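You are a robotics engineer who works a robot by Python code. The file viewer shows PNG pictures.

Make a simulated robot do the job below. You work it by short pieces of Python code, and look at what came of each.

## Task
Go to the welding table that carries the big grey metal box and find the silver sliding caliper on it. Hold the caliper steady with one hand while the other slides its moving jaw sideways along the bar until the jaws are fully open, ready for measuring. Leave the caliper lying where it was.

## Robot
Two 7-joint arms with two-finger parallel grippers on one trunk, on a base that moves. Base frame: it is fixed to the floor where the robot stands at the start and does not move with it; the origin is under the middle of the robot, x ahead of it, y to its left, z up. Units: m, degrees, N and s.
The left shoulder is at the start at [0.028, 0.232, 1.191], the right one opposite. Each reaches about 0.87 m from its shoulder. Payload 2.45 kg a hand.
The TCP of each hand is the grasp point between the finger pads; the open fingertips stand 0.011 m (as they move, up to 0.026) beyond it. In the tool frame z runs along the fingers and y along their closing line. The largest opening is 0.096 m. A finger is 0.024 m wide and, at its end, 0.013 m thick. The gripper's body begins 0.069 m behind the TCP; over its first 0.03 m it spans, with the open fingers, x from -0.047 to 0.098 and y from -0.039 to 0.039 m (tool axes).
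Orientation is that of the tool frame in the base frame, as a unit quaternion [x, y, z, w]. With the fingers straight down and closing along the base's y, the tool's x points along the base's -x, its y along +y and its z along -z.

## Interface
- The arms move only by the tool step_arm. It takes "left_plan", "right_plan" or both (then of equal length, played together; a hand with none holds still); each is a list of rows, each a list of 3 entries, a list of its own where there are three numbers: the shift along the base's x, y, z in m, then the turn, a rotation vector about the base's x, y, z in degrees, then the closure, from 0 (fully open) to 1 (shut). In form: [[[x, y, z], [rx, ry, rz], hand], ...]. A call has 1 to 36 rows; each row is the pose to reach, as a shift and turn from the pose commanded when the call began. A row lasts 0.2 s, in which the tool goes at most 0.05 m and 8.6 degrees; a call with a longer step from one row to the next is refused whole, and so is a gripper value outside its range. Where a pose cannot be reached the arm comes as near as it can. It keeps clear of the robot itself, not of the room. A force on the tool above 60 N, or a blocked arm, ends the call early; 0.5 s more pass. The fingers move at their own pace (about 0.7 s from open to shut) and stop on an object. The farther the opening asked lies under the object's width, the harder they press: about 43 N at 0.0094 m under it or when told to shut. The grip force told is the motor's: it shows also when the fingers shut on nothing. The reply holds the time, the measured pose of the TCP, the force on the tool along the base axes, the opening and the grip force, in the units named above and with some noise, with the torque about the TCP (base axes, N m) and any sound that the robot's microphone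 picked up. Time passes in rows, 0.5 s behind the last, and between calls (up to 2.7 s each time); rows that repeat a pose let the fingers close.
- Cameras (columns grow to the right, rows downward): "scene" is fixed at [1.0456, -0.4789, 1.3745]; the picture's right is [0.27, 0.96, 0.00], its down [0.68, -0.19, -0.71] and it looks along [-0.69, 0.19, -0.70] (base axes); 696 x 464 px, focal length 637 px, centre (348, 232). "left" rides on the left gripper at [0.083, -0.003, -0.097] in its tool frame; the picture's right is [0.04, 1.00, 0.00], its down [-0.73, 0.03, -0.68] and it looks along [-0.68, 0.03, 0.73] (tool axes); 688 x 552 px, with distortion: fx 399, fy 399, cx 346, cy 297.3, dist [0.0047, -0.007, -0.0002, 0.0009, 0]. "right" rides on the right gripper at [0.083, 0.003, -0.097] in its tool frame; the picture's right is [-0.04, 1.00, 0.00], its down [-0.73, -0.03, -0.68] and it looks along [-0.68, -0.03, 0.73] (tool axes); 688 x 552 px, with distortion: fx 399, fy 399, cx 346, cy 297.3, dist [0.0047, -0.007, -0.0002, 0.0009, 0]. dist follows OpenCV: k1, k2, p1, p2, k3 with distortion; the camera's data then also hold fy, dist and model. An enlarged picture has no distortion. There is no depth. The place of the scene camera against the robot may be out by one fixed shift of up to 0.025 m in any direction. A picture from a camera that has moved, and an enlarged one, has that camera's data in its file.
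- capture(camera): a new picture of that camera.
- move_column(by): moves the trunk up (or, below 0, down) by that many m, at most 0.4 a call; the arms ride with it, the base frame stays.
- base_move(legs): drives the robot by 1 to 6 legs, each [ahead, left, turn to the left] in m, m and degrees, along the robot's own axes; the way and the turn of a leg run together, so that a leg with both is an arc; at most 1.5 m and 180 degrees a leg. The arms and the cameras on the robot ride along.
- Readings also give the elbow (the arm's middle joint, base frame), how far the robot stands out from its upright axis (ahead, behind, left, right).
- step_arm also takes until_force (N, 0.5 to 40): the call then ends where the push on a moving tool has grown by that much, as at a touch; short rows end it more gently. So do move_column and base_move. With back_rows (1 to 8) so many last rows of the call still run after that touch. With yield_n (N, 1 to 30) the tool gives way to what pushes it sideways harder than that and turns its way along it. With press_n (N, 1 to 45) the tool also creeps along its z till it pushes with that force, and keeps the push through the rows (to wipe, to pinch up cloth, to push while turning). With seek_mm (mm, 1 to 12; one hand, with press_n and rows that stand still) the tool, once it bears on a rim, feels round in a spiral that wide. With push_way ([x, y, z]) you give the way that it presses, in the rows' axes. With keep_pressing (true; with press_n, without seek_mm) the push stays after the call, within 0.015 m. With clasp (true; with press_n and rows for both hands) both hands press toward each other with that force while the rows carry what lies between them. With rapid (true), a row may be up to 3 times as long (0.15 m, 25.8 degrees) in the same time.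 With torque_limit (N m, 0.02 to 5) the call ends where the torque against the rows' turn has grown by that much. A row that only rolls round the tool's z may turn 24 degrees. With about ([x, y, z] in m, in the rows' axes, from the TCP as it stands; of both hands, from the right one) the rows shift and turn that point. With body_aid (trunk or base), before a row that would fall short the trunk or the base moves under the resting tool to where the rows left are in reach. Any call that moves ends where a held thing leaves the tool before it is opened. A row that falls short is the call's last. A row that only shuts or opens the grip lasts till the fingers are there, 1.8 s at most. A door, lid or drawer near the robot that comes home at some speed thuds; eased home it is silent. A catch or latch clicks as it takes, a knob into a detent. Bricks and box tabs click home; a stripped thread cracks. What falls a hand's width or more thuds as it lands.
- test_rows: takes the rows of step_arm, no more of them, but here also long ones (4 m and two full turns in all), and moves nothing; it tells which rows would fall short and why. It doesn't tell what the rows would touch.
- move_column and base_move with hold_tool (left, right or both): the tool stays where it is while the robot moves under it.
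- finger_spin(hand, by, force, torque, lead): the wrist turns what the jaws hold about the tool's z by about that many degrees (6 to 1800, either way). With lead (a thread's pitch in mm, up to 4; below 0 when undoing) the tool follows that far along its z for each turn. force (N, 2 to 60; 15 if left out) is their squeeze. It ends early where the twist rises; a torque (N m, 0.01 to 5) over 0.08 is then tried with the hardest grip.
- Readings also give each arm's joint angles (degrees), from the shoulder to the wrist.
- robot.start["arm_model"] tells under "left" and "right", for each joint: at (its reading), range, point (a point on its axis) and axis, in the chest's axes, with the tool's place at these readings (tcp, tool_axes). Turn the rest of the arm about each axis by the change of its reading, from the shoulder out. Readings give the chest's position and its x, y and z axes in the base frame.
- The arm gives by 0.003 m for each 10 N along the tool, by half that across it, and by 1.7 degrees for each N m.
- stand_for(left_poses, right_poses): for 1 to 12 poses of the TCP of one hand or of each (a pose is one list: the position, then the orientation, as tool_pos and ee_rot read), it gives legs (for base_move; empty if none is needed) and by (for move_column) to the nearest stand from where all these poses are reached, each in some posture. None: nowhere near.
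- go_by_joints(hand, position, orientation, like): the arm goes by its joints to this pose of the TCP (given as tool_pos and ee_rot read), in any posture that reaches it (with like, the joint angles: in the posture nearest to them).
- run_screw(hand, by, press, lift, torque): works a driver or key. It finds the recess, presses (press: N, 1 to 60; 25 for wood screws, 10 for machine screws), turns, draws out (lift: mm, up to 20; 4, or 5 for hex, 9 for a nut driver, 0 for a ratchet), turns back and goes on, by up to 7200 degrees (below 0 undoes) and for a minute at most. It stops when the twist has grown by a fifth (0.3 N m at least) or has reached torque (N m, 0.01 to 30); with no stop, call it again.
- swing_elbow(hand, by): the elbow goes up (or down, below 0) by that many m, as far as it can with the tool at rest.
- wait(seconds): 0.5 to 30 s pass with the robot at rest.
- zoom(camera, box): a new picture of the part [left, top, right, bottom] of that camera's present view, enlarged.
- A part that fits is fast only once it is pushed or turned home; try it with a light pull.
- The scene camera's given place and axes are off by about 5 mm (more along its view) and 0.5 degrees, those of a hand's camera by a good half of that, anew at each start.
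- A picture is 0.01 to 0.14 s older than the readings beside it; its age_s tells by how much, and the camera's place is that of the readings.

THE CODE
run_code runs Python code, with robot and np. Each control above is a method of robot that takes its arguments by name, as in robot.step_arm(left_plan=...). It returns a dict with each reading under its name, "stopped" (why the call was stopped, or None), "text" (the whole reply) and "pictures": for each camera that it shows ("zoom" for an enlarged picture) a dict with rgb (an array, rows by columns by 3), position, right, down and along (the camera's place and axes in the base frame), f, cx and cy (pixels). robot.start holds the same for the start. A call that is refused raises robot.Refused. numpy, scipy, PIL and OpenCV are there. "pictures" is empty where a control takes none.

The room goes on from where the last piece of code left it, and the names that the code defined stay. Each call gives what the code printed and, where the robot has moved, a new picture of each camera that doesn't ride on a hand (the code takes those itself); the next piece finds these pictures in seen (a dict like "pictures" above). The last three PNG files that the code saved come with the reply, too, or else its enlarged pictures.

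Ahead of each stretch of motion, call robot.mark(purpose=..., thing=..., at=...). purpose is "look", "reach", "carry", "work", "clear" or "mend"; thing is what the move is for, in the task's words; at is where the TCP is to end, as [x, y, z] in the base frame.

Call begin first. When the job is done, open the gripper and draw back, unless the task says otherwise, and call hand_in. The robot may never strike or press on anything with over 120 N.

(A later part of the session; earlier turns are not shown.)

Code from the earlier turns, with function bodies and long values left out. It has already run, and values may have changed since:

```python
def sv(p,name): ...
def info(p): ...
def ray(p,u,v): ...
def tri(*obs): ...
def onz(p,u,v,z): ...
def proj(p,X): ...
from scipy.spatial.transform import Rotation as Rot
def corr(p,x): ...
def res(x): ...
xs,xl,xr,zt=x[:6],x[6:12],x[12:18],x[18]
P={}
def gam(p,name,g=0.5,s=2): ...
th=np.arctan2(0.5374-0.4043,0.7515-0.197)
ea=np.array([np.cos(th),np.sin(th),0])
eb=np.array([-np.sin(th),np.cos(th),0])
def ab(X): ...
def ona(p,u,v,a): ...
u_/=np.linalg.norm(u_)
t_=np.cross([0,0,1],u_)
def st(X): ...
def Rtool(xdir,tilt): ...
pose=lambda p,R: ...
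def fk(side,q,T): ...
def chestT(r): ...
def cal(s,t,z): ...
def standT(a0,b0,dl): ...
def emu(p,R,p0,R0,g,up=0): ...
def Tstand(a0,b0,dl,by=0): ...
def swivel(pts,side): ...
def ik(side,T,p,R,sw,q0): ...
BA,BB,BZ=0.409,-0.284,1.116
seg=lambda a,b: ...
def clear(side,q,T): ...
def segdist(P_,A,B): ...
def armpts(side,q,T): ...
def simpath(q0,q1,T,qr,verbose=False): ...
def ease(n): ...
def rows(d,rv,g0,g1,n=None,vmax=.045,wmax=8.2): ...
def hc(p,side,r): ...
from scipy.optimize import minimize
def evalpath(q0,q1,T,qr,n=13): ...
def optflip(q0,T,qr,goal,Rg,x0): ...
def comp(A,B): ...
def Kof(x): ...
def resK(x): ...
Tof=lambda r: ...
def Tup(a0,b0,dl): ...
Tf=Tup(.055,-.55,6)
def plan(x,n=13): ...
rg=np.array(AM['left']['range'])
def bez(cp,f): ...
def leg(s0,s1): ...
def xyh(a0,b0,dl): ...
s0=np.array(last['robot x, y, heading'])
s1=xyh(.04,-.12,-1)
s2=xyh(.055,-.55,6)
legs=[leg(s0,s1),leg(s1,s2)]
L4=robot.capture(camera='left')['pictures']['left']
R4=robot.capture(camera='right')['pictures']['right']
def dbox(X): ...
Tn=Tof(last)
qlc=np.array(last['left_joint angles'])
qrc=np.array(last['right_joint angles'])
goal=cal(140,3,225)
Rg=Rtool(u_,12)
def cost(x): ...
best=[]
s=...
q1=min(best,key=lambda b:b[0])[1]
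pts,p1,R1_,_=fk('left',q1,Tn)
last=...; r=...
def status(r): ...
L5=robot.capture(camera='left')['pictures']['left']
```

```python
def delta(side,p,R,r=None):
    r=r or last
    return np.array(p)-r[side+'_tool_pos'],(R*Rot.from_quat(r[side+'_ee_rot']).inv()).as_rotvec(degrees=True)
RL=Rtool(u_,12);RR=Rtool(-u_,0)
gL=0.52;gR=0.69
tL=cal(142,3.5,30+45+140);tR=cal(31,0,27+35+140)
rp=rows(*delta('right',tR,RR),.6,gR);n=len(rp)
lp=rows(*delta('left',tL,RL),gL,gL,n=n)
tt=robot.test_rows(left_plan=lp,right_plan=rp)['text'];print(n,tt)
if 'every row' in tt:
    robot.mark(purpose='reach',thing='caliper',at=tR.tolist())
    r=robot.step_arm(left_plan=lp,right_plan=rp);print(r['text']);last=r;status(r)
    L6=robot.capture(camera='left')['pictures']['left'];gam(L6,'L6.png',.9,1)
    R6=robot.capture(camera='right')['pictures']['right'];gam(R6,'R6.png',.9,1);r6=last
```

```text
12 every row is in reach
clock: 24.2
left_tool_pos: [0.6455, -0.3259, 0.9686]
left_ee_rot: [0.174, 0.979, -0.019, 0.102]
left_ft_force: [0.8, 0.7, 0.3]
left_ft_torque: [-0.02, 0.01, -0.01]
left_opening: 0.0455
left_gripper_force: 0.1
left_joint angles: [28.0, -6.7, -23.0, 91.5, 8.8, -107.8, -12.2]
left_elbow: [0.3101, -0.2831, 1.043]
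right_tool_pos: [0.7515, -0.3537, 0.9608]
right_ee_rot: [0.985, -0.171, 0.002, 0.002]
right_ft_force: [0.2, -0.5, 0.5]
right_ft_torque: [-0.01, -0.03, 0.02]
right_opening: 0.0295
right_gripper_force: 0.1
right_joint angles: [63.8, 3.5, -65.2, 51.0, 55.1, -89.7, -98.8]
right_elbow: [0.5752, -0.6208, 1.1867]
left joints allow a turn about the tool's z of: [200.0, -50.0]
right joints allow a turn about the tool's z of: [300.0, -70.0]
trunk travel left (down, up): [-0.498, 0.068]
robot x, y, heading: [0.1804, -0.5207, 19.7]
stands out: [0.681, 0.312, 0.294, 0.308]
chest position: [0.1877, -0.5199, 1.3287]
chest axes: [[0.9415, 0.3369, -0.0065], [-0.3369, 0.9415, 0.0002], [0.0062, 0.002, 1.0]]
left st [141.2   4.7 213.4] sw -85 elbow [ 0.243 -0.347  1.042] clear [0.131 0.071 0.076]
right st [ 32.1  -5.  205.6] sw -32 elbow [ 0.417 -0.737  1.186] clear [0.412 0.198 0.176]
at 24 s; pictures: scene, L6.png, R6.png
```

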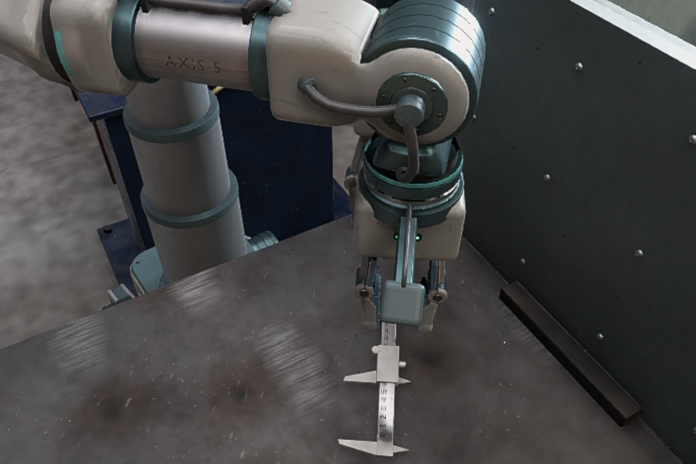

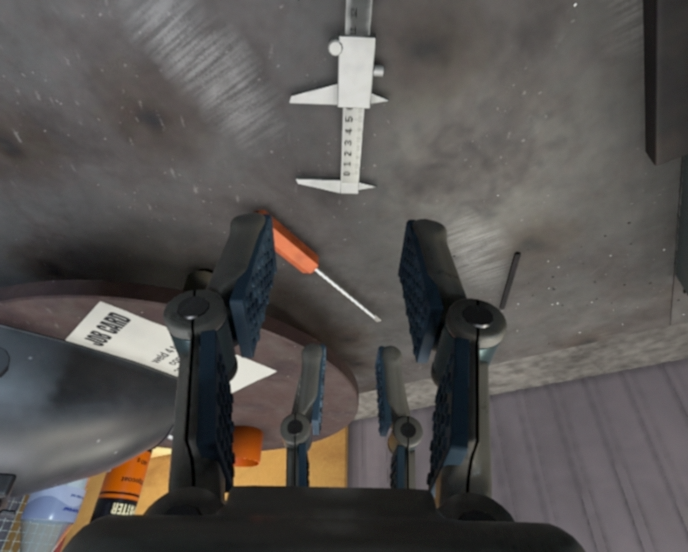

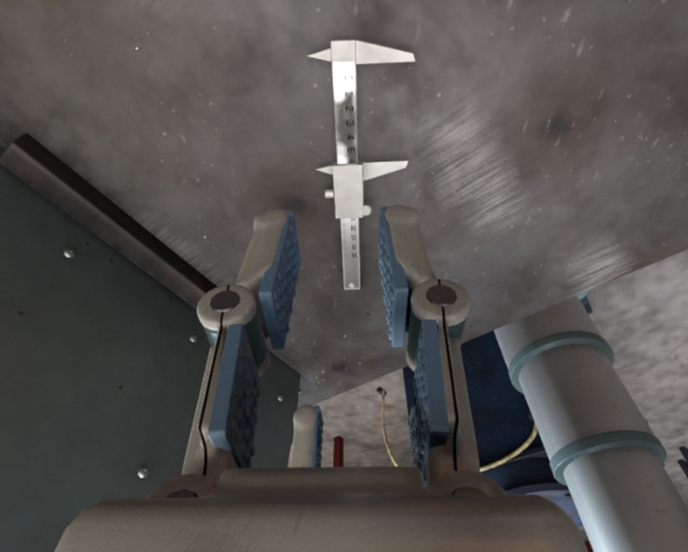

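```python
L6c=hc(L6,'left',r6);R6c=hc(R6,'right',r6)
for n,a,b in[('fjtip',(296,179),(414,61)),('sfj',(375,187),(308,55)),('mjtip',(290,102),(408,161)),('smj',(388,100),(315,169)),('wheel',(335,47),(367,211))]:
    X,rr=tri((L6c,*a),(R6c,*b));print(n,st(X).round(1),st(P[n]).round(1),np.linalg.norm(rr[0]).round(4))
robot.mark(purpose='reach',thing='caliper',at=(np.array(last['right_tool_pos'])-[0,0,.14]).tolist())
r=robot.move_column(by=-0.14);print(r['text']);last=r;status(r);r7=r
L7=robot.capture(camera='left')['pictures']['left'];gam(L7,'L7.png',1,2)
R7=robot.capture(camera='right')['pictures']['right'];gam(R7,'R7.png',1,2)
```

```text
fjtip [16.3 43.6  5.8] [13.7 47.6  5.7] 0.0039
sfj [  9.9 -26.    5.7] [  8.  -24.1   5.3] 0.0034
mjtip [84.7 43.9  4.9] [82.4 47.5  5.6] 0.0034
smj [ 88.3 -28.5   4.2] [ 86.6 -24.9   5.1] 0.0036
wheel [124.7  11.5   9. ] [122.5  14.3   9.4] 0.003
clock: 26.5
left_tool_pos: [0.6449, -0.3264, 0.8301]
left_ee_rot: [0.174, 0.979, -0.019, 0.102]
left_ft_force: [0.6, -0.8, 0.2]
left_ft_torque: [-0.02, 0.03, 0.0]
left_opening: 0.0455
left_gripper_force: 0.1
left_joint angles: [30.9, -2.7, -27.5, 93.5, 14.2, -107.9, -7.1]
left_elbow: [0.3171, -0.2591, 0.9038]
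right_tool_pos: [0.7514, -0.3548, 0.8226]
right_ee_rot: [0.985, -0.171, 0.002, 0.001]
right_ft_force: [-0.5, -0.3, 0.3]
right_ft_torque: [-0.02, 0.03, 0.02]
right_opening: 0.0295
right_gripper_force: 0.1
right_joint angles: [60.5, 2.3, -54.2, 54.6, 44.4, -95.0, -100.8]
right_elbow: [0.5663, -0.6203, 1.0265]
trunk travel left (down, up): [-0.358, 0.208]
robot x, y, heading: [0.1805, -0.5206, 19.7]
stands out: [0.68, 0.312, 0.293, 0.304]
chest position: [0.1935, -0.5175, 1.1901]
chest axes: [[0.9408, 0.3366, -0.0404], [-0.3369, 0.9415, 0.0002], [0.0381, 0.0135, 0.9992]]
left st [141.6   5.4  74.9] sw -79 elbow [ 0.253 -0.324  0.902] clear [0.115 0.055 0.076]
right st [31.8 -4.  67.4] sw -43 elbow [ 0.411 -0.733  1.023] clear [0.403 0.194 0.177]
at 26 s; pictures: scene, L7.png, R7.png
```

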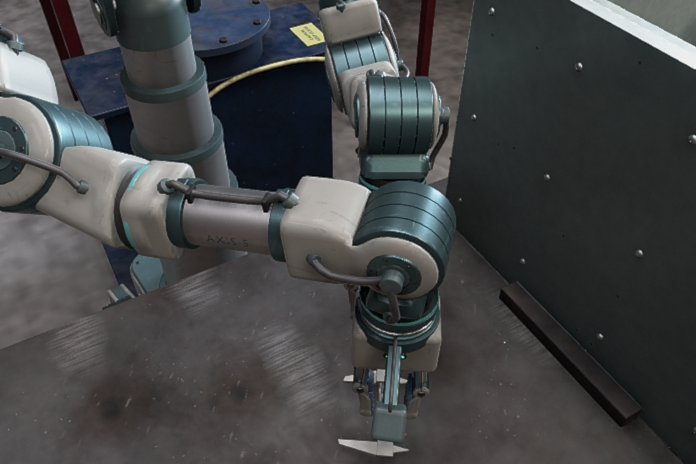

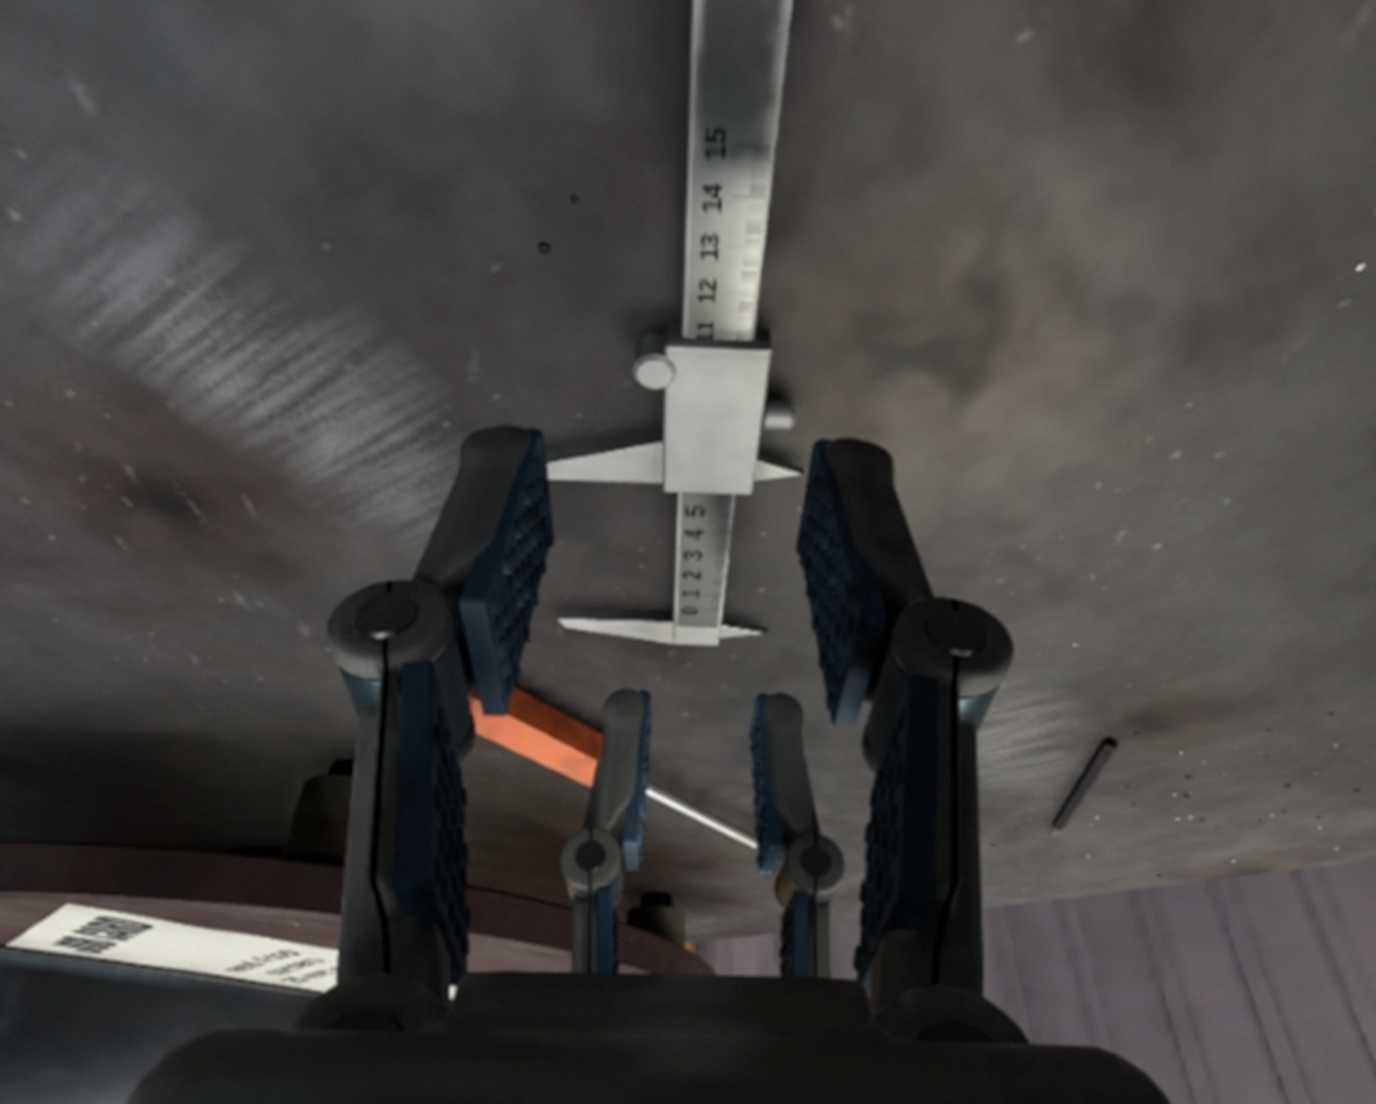

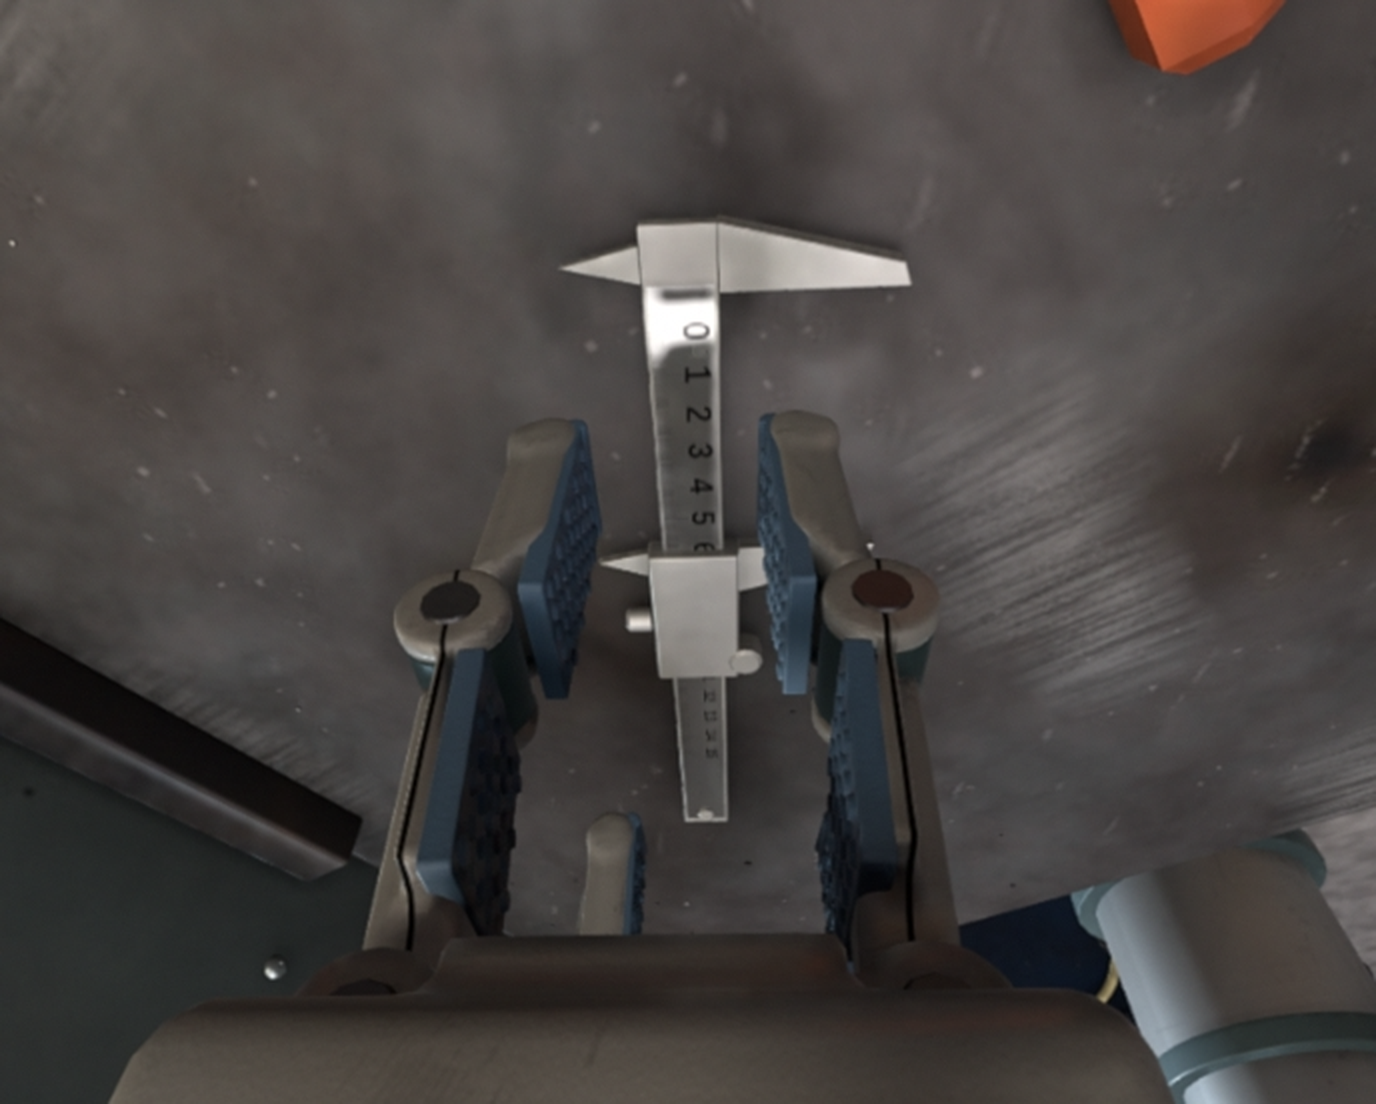

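```python
def toolpt(p,side,r,u,v,xt):
    Rn=Rot.from_quat(r[side+'_ee_rot']);o,d=ray(p,u,v);o=Rn.inv().apply(o-r[side+'_tool_pos']);d=Rn.inv().apply(d)
    return ((o+d*(xt-o[0])/d[0])*1000).round(1)
L7c=hc(L7,'left',r7);R7c=hc(R7,'right',r7)
print('R tips',toolpt(R7c,'right',r7,586/2,422/2,.012),toolpt(R7c,'right',r7,760/2,416/2,.012),toolpt(R7c,'right',r7,602/2,530/2,-.012),'knuckles',toolpt(R7c,'right',r7,450/2,602/2,.016),toolpt(R7c,'right',r7,883/2,591/2,.016))
print('L tips',toolpt(L7c,'left',r7,543/2,431/2,.012),toolpt(L7c,'left',r7,814/2,441/2,.012),toolpt(L7c,'left',r7,797/2,549/2,-.012),'knuckles',toolpt(L7c,'left',r7,387/2,612/2,.016),toolpt(L7c,'left',r7,956/2,630/2,.016))
for n,uv,z in[('hc2',(638,226),6),('hc1',(718,223),6),('fjtip',(911,284),5.7),('root',(720,292),5.7),('sfj',(559,268),5.3),('s2',(650,558),8.7),('s3',(737,556),8.7),('s1',(660,678),8.7),('wheel',(746,661),9.4),('tail-',(684,822),6),('tail+',(728,821),6)]:
    print('R',n,st(onz(R7c,uv[0]/2,uv[1]/2,zt+z/1000)).round(1))
for n,uv,z in[('hc2',(718,645),6),('hc1',(673,644),6),('fjtip',(558,619),5.7),('s2',(751,493),8.7),('s3',(665,491),8.7),('s1',(771,349),8.7),('s4',(667,346),8.7),('wheel',(654,371),9.4),('wheel out',(634,370),8.7),('screw',(794,417),5.5),('bar+',(692,2),6),('bar-',(793,2),6)]:
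    print('L',n,st(onz(L7c,uv[0]/2,uv[1]/2,zt+z/1000)).round(1))
for n,a,b in[('wheel',(654,371),(746,661)),('s1',(771,349),(660,678)),('s2',(751,493),(650,558)),('hc1',(673,644),(718,223)),('fjtip',(558,619),(911,284))]:
    X,rr=tri((L7c,a[0]/2,a[1]/2),(R7c,b[0]/2,b[1]/2));print(n,st(X).round(1),np.linalg.norm(rr[0]).round(4))
ZLf=robot.zoom(camera='left',box=[260,280,420,408])['pictures']['zoom'];gam(ZLf,'ZLf.png',.8,1)
```

```text
R tips [ 12.  -17.3  21.4] [12.  12.2 21.3] [-12.  -17.5  22.2] knuckles [ 16.  -28.8 -26.8] [ 16.   23.9 -27.1]
L tips [ 12.  -27.2  17.4] [12.  17.9 17.4] [-12.   18.3  18.2] knuckles [ 16.  -38.6 -30.3] [ 16.   29.1 -30.4]
R hc2 [  1.3 -12.9   6. ]
R hc1 [1.3 2.4 6. ]
R fjtip [14.6 40.9  5.7]
R root [14.7  2.6  5.7]
R sfj [  8.8 -29.3   5.3]
R s2 [ 81.6 -16.5   8.7]
R s3 [81.8  5.8  8.7]
R s1 [128.  -17.    8.7]
R wheel [120.8   8.4   9.4]
R tail- [211.4 -13.8   6. ]
R tail+ [211.3   2.5   6. ]
L hc2 [ 4.4 -5.8  6. ]
L hc1 [ 4.2 10.   6. ]
L fjtip [17.6 48.9  5.7]
L s2 [85.9 -9.6  8.7]
L s3 [85.6 13.3  8.7]
L s1 [132.1  -9.5   8.7]
L s4 [131.9  13.2   8.7]
L wheel [125.6  16.1   9.4]
L wheel out [125.1  20.6   8.7]
L screw [109.9 -17.9   5.5]
L bar+ [194.6  10.    6. ]
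L bar- [195.2  -5.7   6. ]
wheel [123.7  12.3   6.9] 0.0038
s1 [130.  -13.5   6.4] 0.0037
s2 [ 83.1 -13.3   6.5] 0.0034
hc1 [1.8 6.2 4.4] 0.0038
fjtip [15.9 45.4  3.6] 0.0039
at 26 s; pictures: ZLf.png
```

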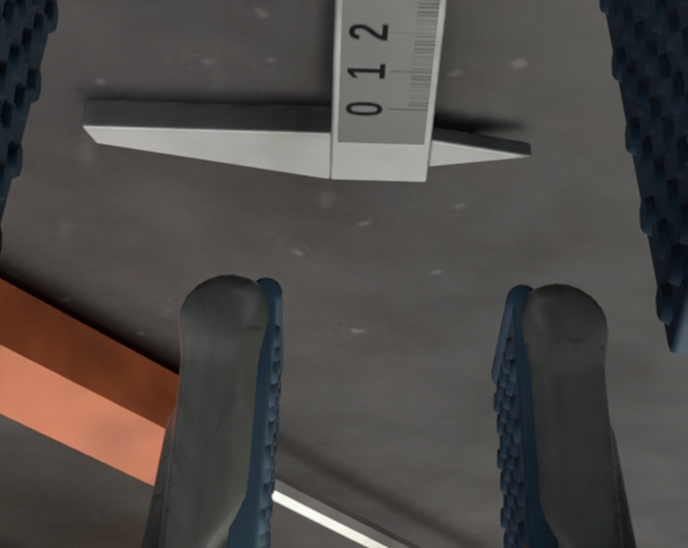

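```python
TC=-2.7
d,rv=delta('right',cal(31.5,TC,30),RR)
rp=[[(d*[min(1,2*f),min(1,2*f),f]).tolist(),[0,0,0],gR] for f in(.25,.5,.75,1)]
rp+=[[(d-[0,0,.0012*k]).tolist(),[0,0,0],gR] for k in range(1,12)]
robot.mark(purpose='reach',thing='caliper',at=cal(31.5,TC,22).tolist())
r=robot.step_arm(right_plan=rp,until_force=3);print(r['text']);last=r;status(r)
ZLg=robot.zoom(camera='left',box=[270,250,430,378])['pictures']['zoom'];gam(ZLg,'ZLg.png',.8,1)
ZRg=robot.zoom(camera='right',box=[230,140,460,324])['pictures']['zoom'];gam(ZRg,'ZRg.png',.8,1)
```

```text
clock: 30.3
left_tool_pos: [0.645, -0.3266, 0.8288]
left_ee_rot: [0.174, 0.979, -0.019, 0.102]
left_ft_force: [0.2, 1.0, 0.3]
left_ft_torque: [-0.01, 0.0, 0.0]
left_opening: 0.0455
left_gripper_force: 0.1
left_joint angles: [30.8, -2.6, -27.5, 93.4, 14.2, -107.8, -7.1]
left_elbow: [0.3171, -0.2591, 0.9038]
right_tool_pos: [0.7517, -0.3568, 0.7756]
right_ee_rot: [0.985, -0.171, 0.002, 0.001]
right_ft_force: [-0.6, 0.0, 0.1]
right_ft_torque: [0.0, -0.01, 0.0]
right_opening: 0.0295
right_gripper_force: 0.0
right_joint angles: [58.4, 0.6, -55.2, 48.3, 43.0, -88.9, -103.3]
right_elbow: [0.5593, -0.6125, 1.013]
right joints allow a turn about the tool's z of: [300.0, -70.0]
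trunk travel left (down, up): [-0.358, 0.209]
robot x, y, heading: [0.1804, -0.5207, 19.7]
stands out: [0.68, 0.312, 0.293, 0.301]
chest position: [0.1937, -0.5174, 1.19]
chest axes: [[0.9407, 0.3367, -0.0409], [-0.3369, 0.9415, 0.0001], [0.0385, 0.0137, 0.9992]]
stopped in row 13 (right hand): the force on the tool changed by as much as was asked; the commanded pose now lies on the row's line, as far along as the tool got
left st [141.4   5.5  73.6] sw -79 elbow [ 0.252 -0.323  0.902] clear [0.116 0.055 0.075]
right st [30.8 -2.2 20.4] sw -44 elbow [ 0.403 -0.723  1.012] clear [0.393 0.195 0.178]
at 30 s; pictures: scene, ZLg.png, ZRg.png
```

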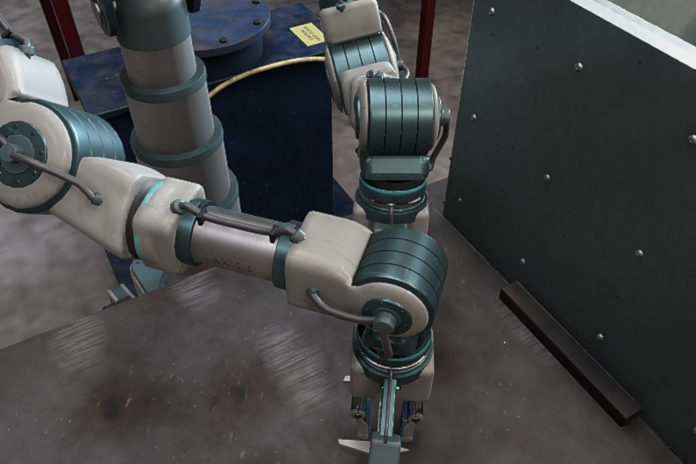

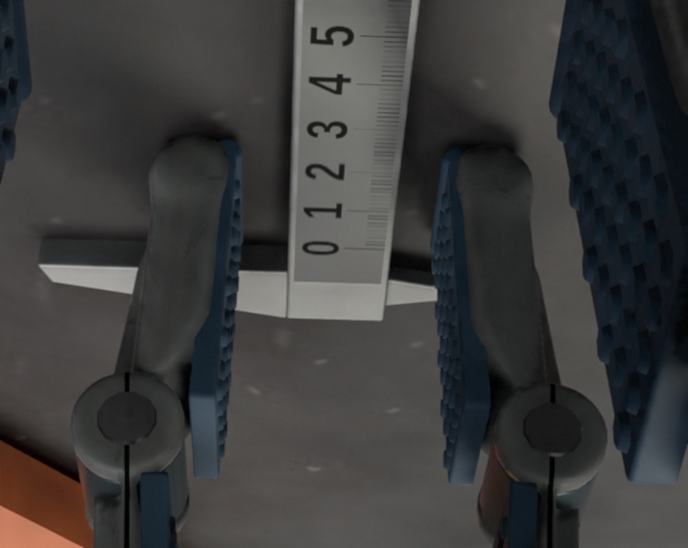

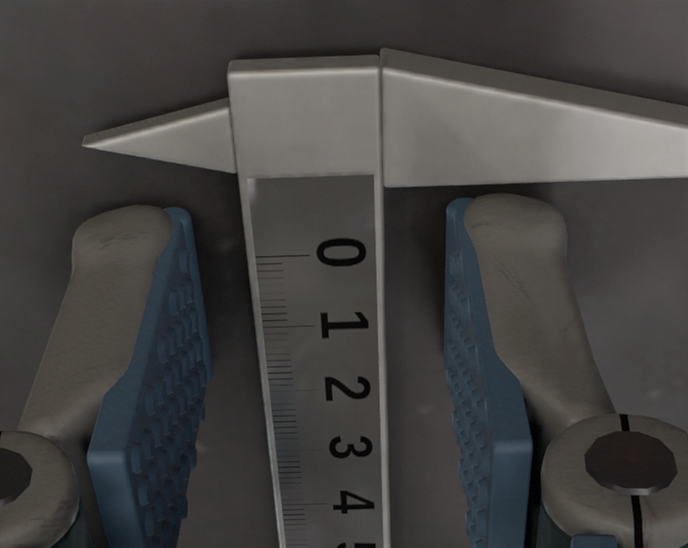

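```python
d=(-.0006*t_+[0,0,.0005]).tolist()
robot.mark(purpose='work',thing='caliper (hold it steady)',at=(np.array(last['right_tool_pos'])+d).tolist())
r=robot.step_arm(right_plan=[[d,[0,0,0],g] for g in(.78,.86,.95,.95)]);print(r['text']);last=r;status(r);r8=r
ZLh=robot.zoom(camera='left',box=[200,100,500,340])['pictures']['zoom'];gam(ZLh,'ZLh.png',.8,2)
ZRh=robot.zoom(camera='right',box=[230,140,460,324])['pictures']['zoom'];gam(ZRh,'ZRh.png',.8,1)
```

```text
clock: 31.9
left_tool_pos: [0.6451, -0.3266, 0.8288]
left_ee_rot: [0.174, 0.979, -0.019, 0.102]
left_ft_force: [0.1, 0.5, 0.7]
left_mean force: [0.07, -0.14, 0.31]
left_ft_torque: [0.02, 0.0, 0.04]
left_opening: 0.0455
left_gripper_force: 0.1
left_joint angles: [30.8, -2.6, -27.5, 93.4, 14.2, -107.8, -7.1]
left_elbow: [0.3171, -0.2591, 0.9038]
right_tool_pos: [0.7522, -0.3564, 0.7758]
right_ee_rot: [0.985, -0.171, 0.002, 0.001]
right_ft_force: [-0.5, -0.4, 0.7]
right_mean force: [-0.01, -0.16, -0.09]
right_ft_torque: [0.01, 0.0, 0.03]
right_opening: 0.0161
right_gripper_force: 41.4
right_joint angles: [58.5, 0.6, -55.2, 48.3, 43.1, -88.8, -103.4]
right_elbow: [0.5573, -0.6104, 1.015]
right joints allow a turn about the tool's z of: [300.0, -70.0]
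trunk travel left (down, up): [-0.358, 0.209]
robot x, y, heading: [0.1804, -0.5206, 19.7]
stands out: [0.681, 0.312, 0.293, 0.301]
chest position: [0.1939, -0.5172, 1.19]
chest axes: [[0.9407, 0.3366, -0.041], [-0.3369, 0.9415, 0.0001], [0.0387, 0.0138, 0.9992]]
left st [141.3   5.5  73.6] sw -79 elbow [ 0.252 -0.323  0.902] clear [0.116 0.055 0.075]
right st [30.5 -2.7 20.6] sw -44 elbow [ 0.404 -0.723  1.012] clear [0.393 0.195 0.178]
at 32 s; pictures: scene, ZLh.png, ZRh.png
```

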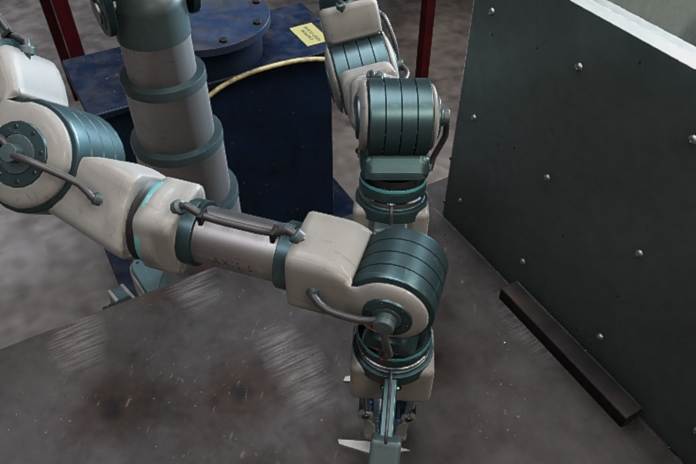

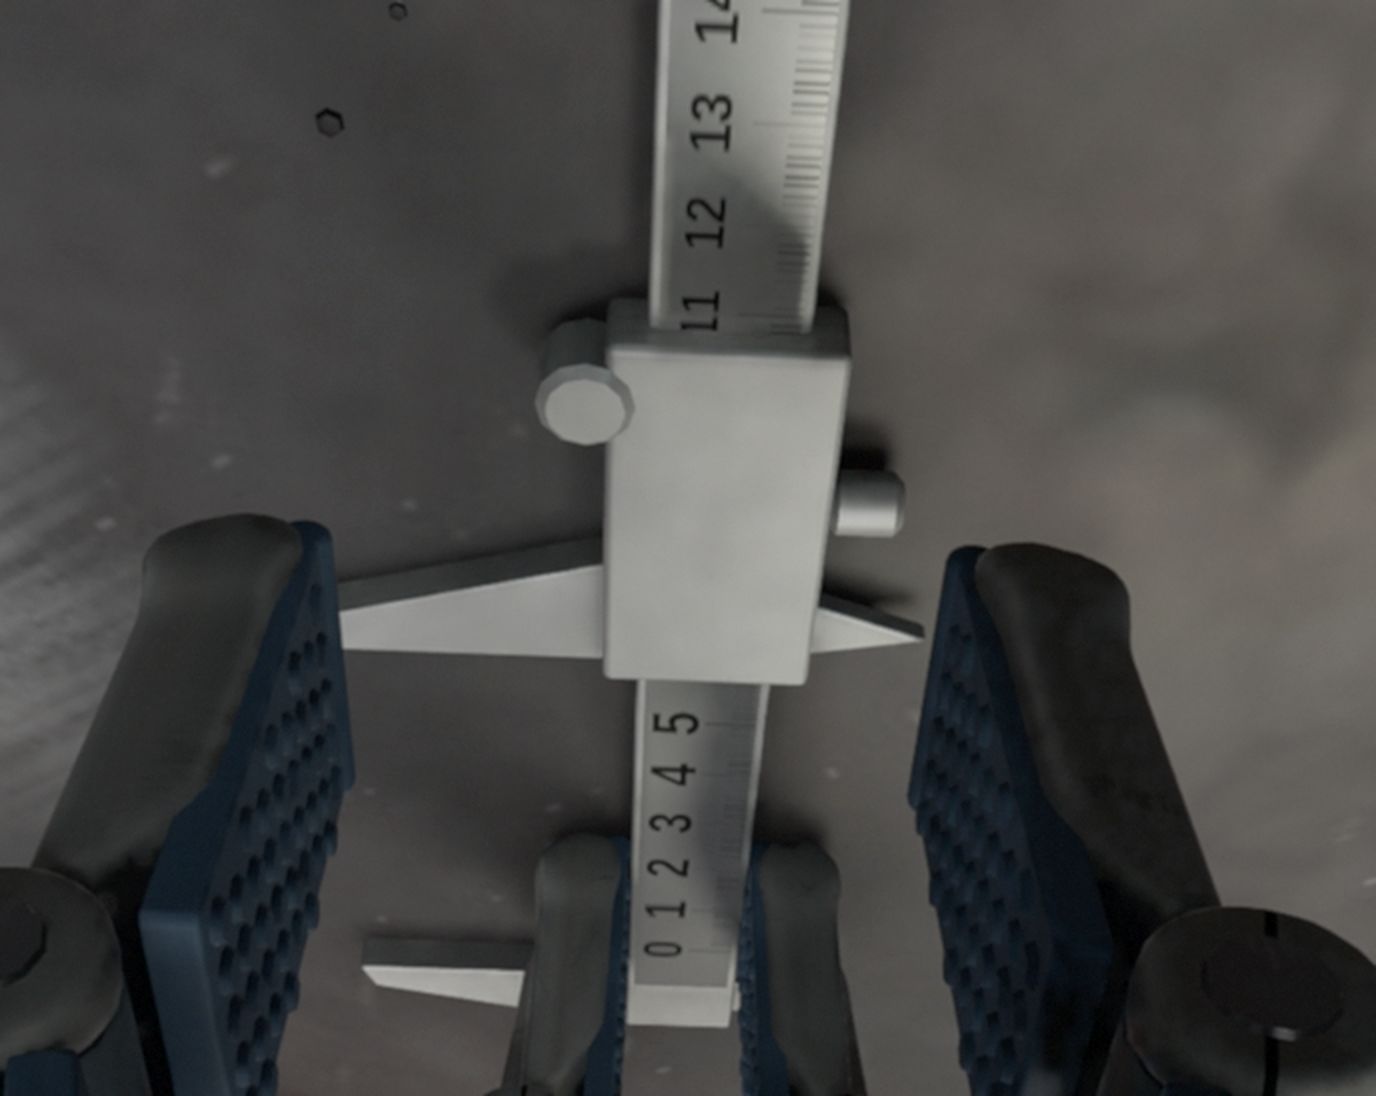

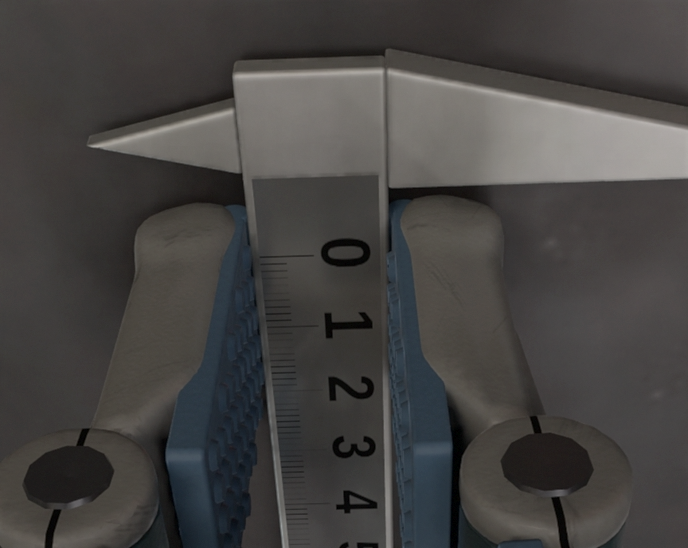

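```python
tg=cal(133,1.0,23.4)
d,rv=delta('left',tg,RL)
lp=[[(d*[min(1,1.6*f),min(1,1.6*f),f]).tolist(),[0,0,0],gL] for f in(.15,.35,.55,.72,.85,.93,.97,1)]
tt=robot.test_rows(left_plan=lp)['text'];print(tt)
if 'every row' in tt:
    robot.mark(purpose='reach',thing='moving jaw of the caliper',at=tg.tolist())
    r=robot.step_arm(left_plan=lp,until_force=3);print(r['text']);last=r;status(r)
    ZLi=robot.zoom(camera='left',box=[200,130,500,370])['pictures']['zoom'];gam(ZLi,'ZLi.png',.8,1)
    ZRi=robot.zoom(camera='right',box=[255,310,455,470])['pictures']['zoom'];gam(ZRi,'ZRi.png',.8,1)
```

```text
every row is in reach
clock: 34.6
left_tool_pos: [0.6535, -0.3225, 0.779]
left_ee_rot: [0.174, 0.979, -0.019, 0.101]
left_ft_force: [0.6, 0.4, 0.9]
left_ft_torque: [-0.01, 0.02, 0.01]
left_opening: 0.0455
left_gripper_force: 0.1
left_joint angles: [29.4, -2.2, -28.2, 86.3, 13.5, -99.3, -8.6]
left_elbow: [0.3094, -0.2579, 0.8997]
right_tool_pos: [0.7522, -0.3565, 0.7758]
right_ee_rot: [0.985, -0.171, 0.002, 0.001]
right_ft_force: [0.3, 0.1, 0.0]
right_ft_torque: [-0.04, -0.01, -0.02]
right_opening: 0.0161
right_gripper_force: 41.6
right_joint angles: [58.5, 0.6, -55.2, 48.3, 43.1, -88.8, -103.3]
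right_elbow: [0.5573, -0.6104, 1.015]
left joints allow a turn about the tool's z of: [200.0, -70.0]
trunk travel left (down, up): [-0.358, 0.209]
robot x, y, heading: [0.1804, -0.5206, 19.7]
stands out: [0.681, 0.312, 0.294, 0.301]
chest position: [0.1939, -0.5172, 1.19]
chest axes: [[0.9407, 0.3366, -0.041], [-0.3369, 0.9415, 0.0001], [0.0387, 0.0138, 0.9992]]
left st [134.8  -1.2  23.8] sw -78 elbow [ 0.245 -0.322  0.897] clear [0.122 0.054 0.075]
right st [30.4 -2.6 20.6] sw -44 elbow [ 0.404 -0.723  1.012] clear [0.393 0.195 0.178]
at 35 s; pictures: scene, ZLi.png, ZRi.png
```

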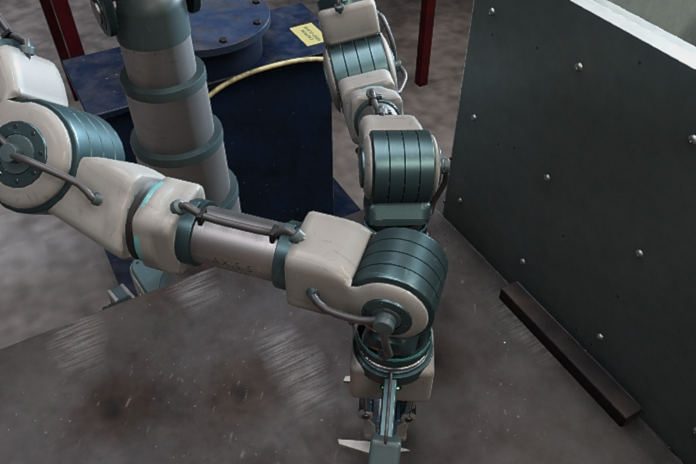

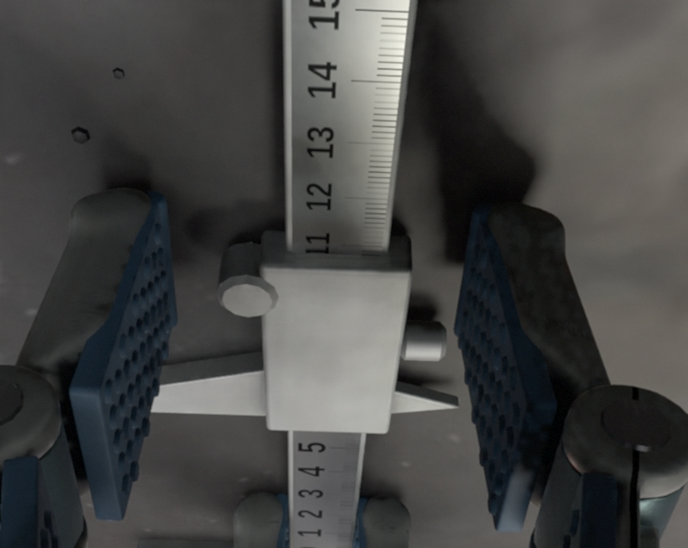

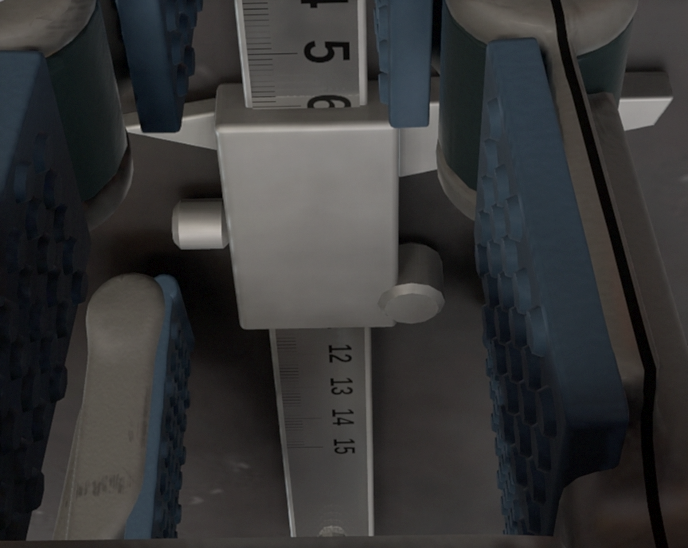

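```python
d=(-.0007*u_+.0004*t_+[0,0,-.0003]).tolist();gLc=.76
robot.mark(purpose='work',thing='moving jaw of the caliper',at=(np.array(last['left_tool_pos'])+d).tolist())
r=robot.step_arm(left_plan=[[d,[0,0,0],g] for g in(.62,.7,gLc,gLc)]);print(r['text']);last=r;status(r);r9=r
ZLj=robot.zoom(camera='left',box=[200,130,500,370])['pictures']['zoom'];gam(ZLj,'ZLj.png',.8,1)
ZRj=robot.zoom(camera='right',box=[255,310,455,470])['pictures']['zoom'];gam(ZRj,'ZRj.png',.8,1)
ds=[2]+list(range(6,67,5))+list(range(68,87,2))
slide=[[(u_*x_/1000).tolist(),[0,0,0],gLc] for x_ in ds]
print(len(slide),robot.test_rows(left_plan=slide)['text'])
```

```text
clock: 36.6
left_tool_pos: [0.6547, -0.3245, 0.7779]
left_ee_rot: [0.172, 0.98, -0.02, 0.1]
left_ft_force: [0.0, 0.2, 1.5]
left_mean force: [0.2, 0.17, 0.74]
left_ft_torque: [-0.25, 0.01, -0.12]
left_opening: 0.0308
left_gripper_force: 25.5
left_joint angles: [29.5, -2.4, -28.3, 86.0, 13.5, -99.3, -8.5]
left_elbow: [0.3077, -0.2581, 0.8983]
right_tool_pos: [0.7521, -0.3565, 0.7757]
right_ee_rot: [0.985, -0.171, 0.002, 0.001]
right_ft_force: [-1.8, 0.2, -0.1]
right_mean force: [-0.23, -0.29, 0.26]
right_ft_torque: [0.13, -0.1, 0.08]
right_opening: 0.0161
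right_gripper_force: 41.1
right_joint angles: [58.5, 0.6, -55.2, 48.2, 43.1, -88.8, -103.4]
right_elbow: [0.5573, -0.6104, 1.015]
left joints allow a turn about the tool's z of: [200.0, -70.0]
trunk travel left (down, up): [-0.358, 0.209]
robot x, y, heading: [0.1804, -0.5206, 19.7]
stands out: [0.68, 0.312, 0.294, 0.301]
chest position: [0.1938, -0.5174, 1.19]
chest axes: [[0.9407, 0.3366, -0.0409], [-0.3369, 0.9415, 0.0002], [0.0386, 0.0136, 0.9992]]
left st [133.    0.3  22.7] sw -78 elbow [ 0.245 -0.323  0.898] clear [0.122 0.055 0.077]
right st [30.5 -2.6 20.5] sw -44 elbow [ 0.404 -0.723  1.012] clear [0.393 0.195 0.178]
24 every row is in reach
at 37 s; pictures: scene, ZLj.png, ZRj.png
```

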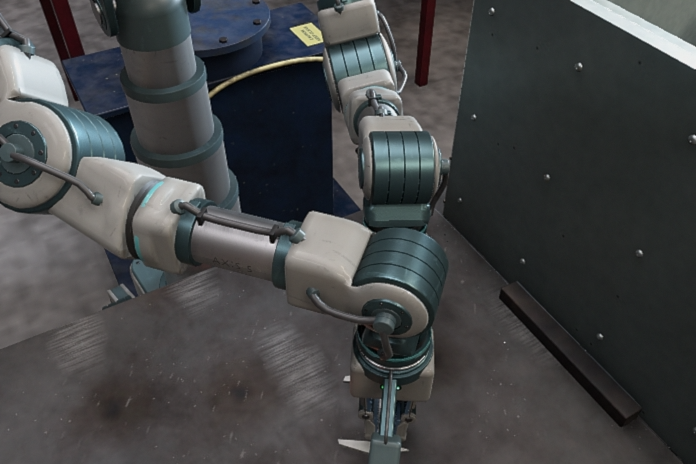

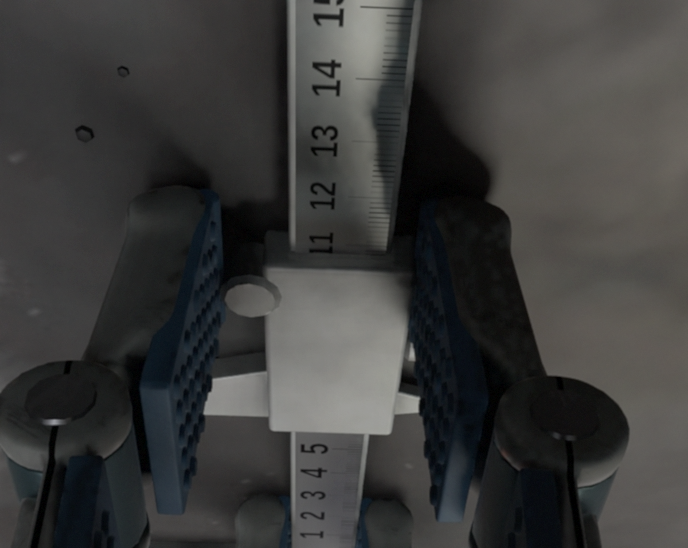

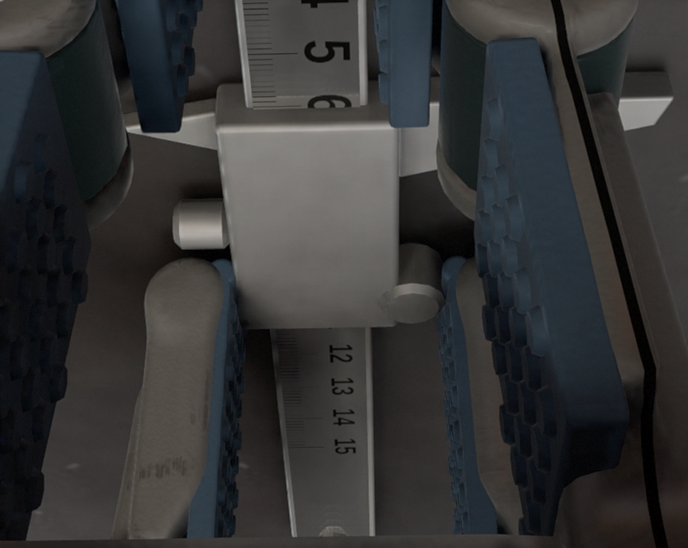

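```python
slide=[[(u_*x_/1000+[0,0,.0004*min(1,x_/10)]).tolist(),[0,0,0],gLc] for x_ in ds]
robot.mark(purpose='work',thing='moving jaw of the caliper',at=(np.array(last['left_tool_pos'])+u_*.076).tolist())
r=robot.step_arm(left_plan=slide,until_force=10);print(r['text']);last=r;status(r);r10=r
ZLk=robot.zoom(camera='left',box=[200,130,500,370])['pictures']['zoom'];gam(ZLk,'ZLk.png',.8,1)
ZRk=robot.zoom(camera='right',box=[255,310,455,470])['pictures']['zoom'];gam(ZRk,'ZRk.png',.8,1)
R10=robot.capture(camera='right')['pictures']['right'];gam(R10,'R10.png',.9,1)
```

```text
clock: 41.5
left_tool_pos: [0.5827, -0.2984, 0.7782]
left_ee_rot: [0.17, 0.98, -0.021, 0.104]
left_ft_force: [-0.4, 1.1, -0.1]
left_ft_torque: [-0.01, -0.12, -0.05]
left_opening: 0.0308
left_gripper_force: 26.2
left_joint angles: [19.5, 4.5, -26.5, 102.9, 15.3, -104.0, -8.5]
left_elbow: [0.2476, -0.2374, 0.8709]
right_tool_pos: [0.7495, -0.3548, 0.7762]
right_ee_rot: [0.985, -0.17, 0.001, 0.001]
right_ft_force: [-0.9, 0.8, 0.0]
right_ft_torque: [0.0, 0.07, 0.02]
right_opening: 0.0161
right_gripper_force: 41.1
right_joint angles: [58.3, 0.5, -55.2, 48.6, 43.0, -89.0, -103.1]
right_elbow: [0.5548, -0.6095, 1.0114]
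left joints allow a turn about the tool's z of: [200.0, -90.0]
trunk travel left (down, up): [-0.358, 0.209]
robot x, y, heading: [0.1804, -0.5207, 19.7]
stands out: [0.679, 0.312, 0.31, 0.301]
chest position: [0.1934, -0.517, 1.19]
chest axes: [[0.9408, 0.3366, -0.0408], [-0.3369, 0.9415, -0.0003], [0.0383, 0.014, 0.9992]]
stopped in row 22 (left hand): the force on the tool changed by as much as was asked; the commanded pose now lies on the row's line, as far along as the tool got
left st [209.6   0.1  23. ] sw -77 elbow [ 0.188 -0.286  0.87 ] clear [0.175 0.043 0.034]
right st [33.6 -3.3 21. ] sw -44 elbow [ 0.403 -0.722  1.011] clear [0.392 0.193 0.176]
at 41 s; pictures: scene, ZLk.png, ZRk.png, R10.png
```

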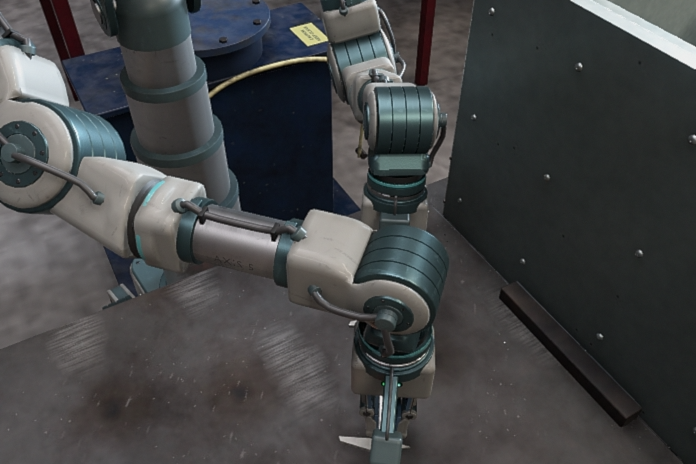

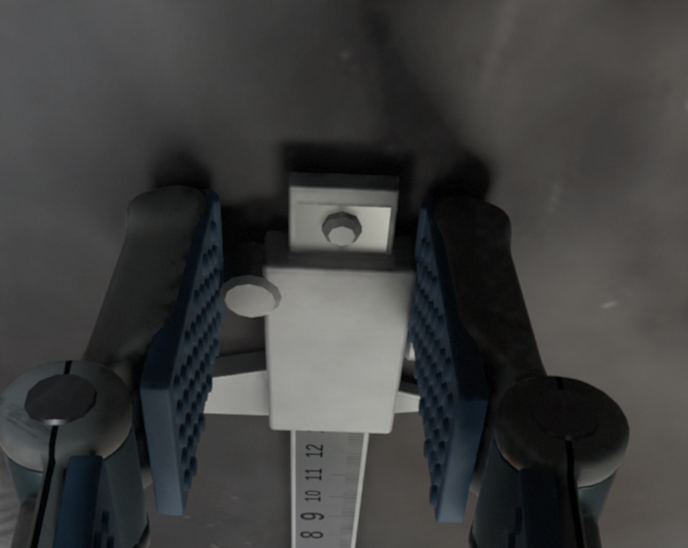

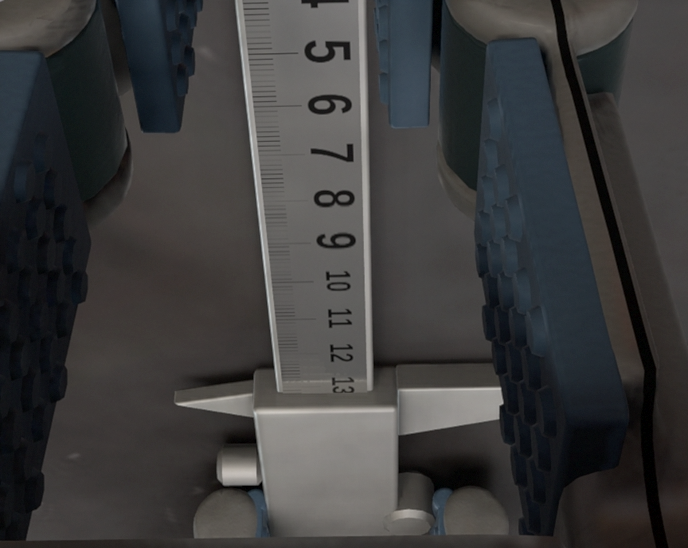

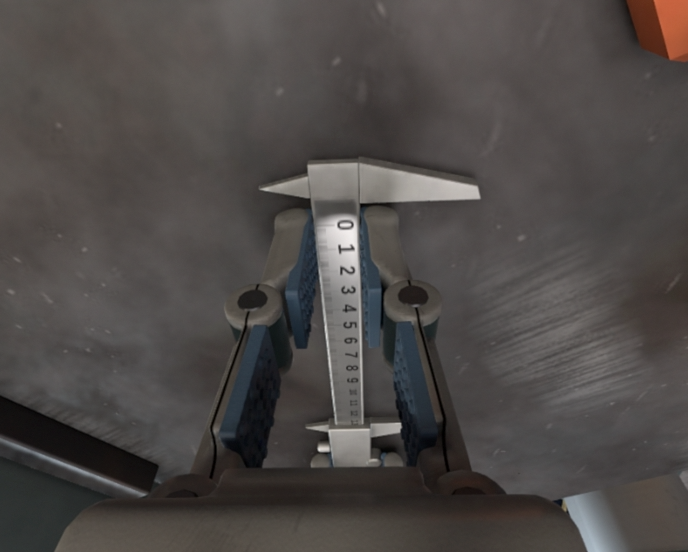

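```python
ZLl=robot.zoom(camera='left',box=[292,190,407,282])['pictures']['zoom'];gam(ZLl,'ZLl.png',.7,2)
ZRl=robot.zoom(camera='right',box=[295,385,410,477])['pictures']['zoom'];gam(ZRl,'ZRl.png',.9,2)
R10c=hc(R10,'right',r10);ZRkc=hc(ZRk,'right',r10);ZRjc=hc(ZRj,'right',r9)
zb=zt-.0051+.0057
f0=st(onz(hc(ZRh,'right',r8),390,187,zb))-st(np.array(r8['right_tool_pos']))
m0=st(onz(ZRjc,300,107,zb))-st(np.array(r9['right_tool_pos']))
m1=st(onz(ZRkc,325,392,zb+.0004))-st(np.array(r10['right_tool_pos']))
print(m0-f0,m1-f0)
```

```text
[69.1305 -8.5916  0.1   ] [141.3711  -8.7045   0.    ]
at 41 s; pictures: ZLl.png, ZRl.png
```

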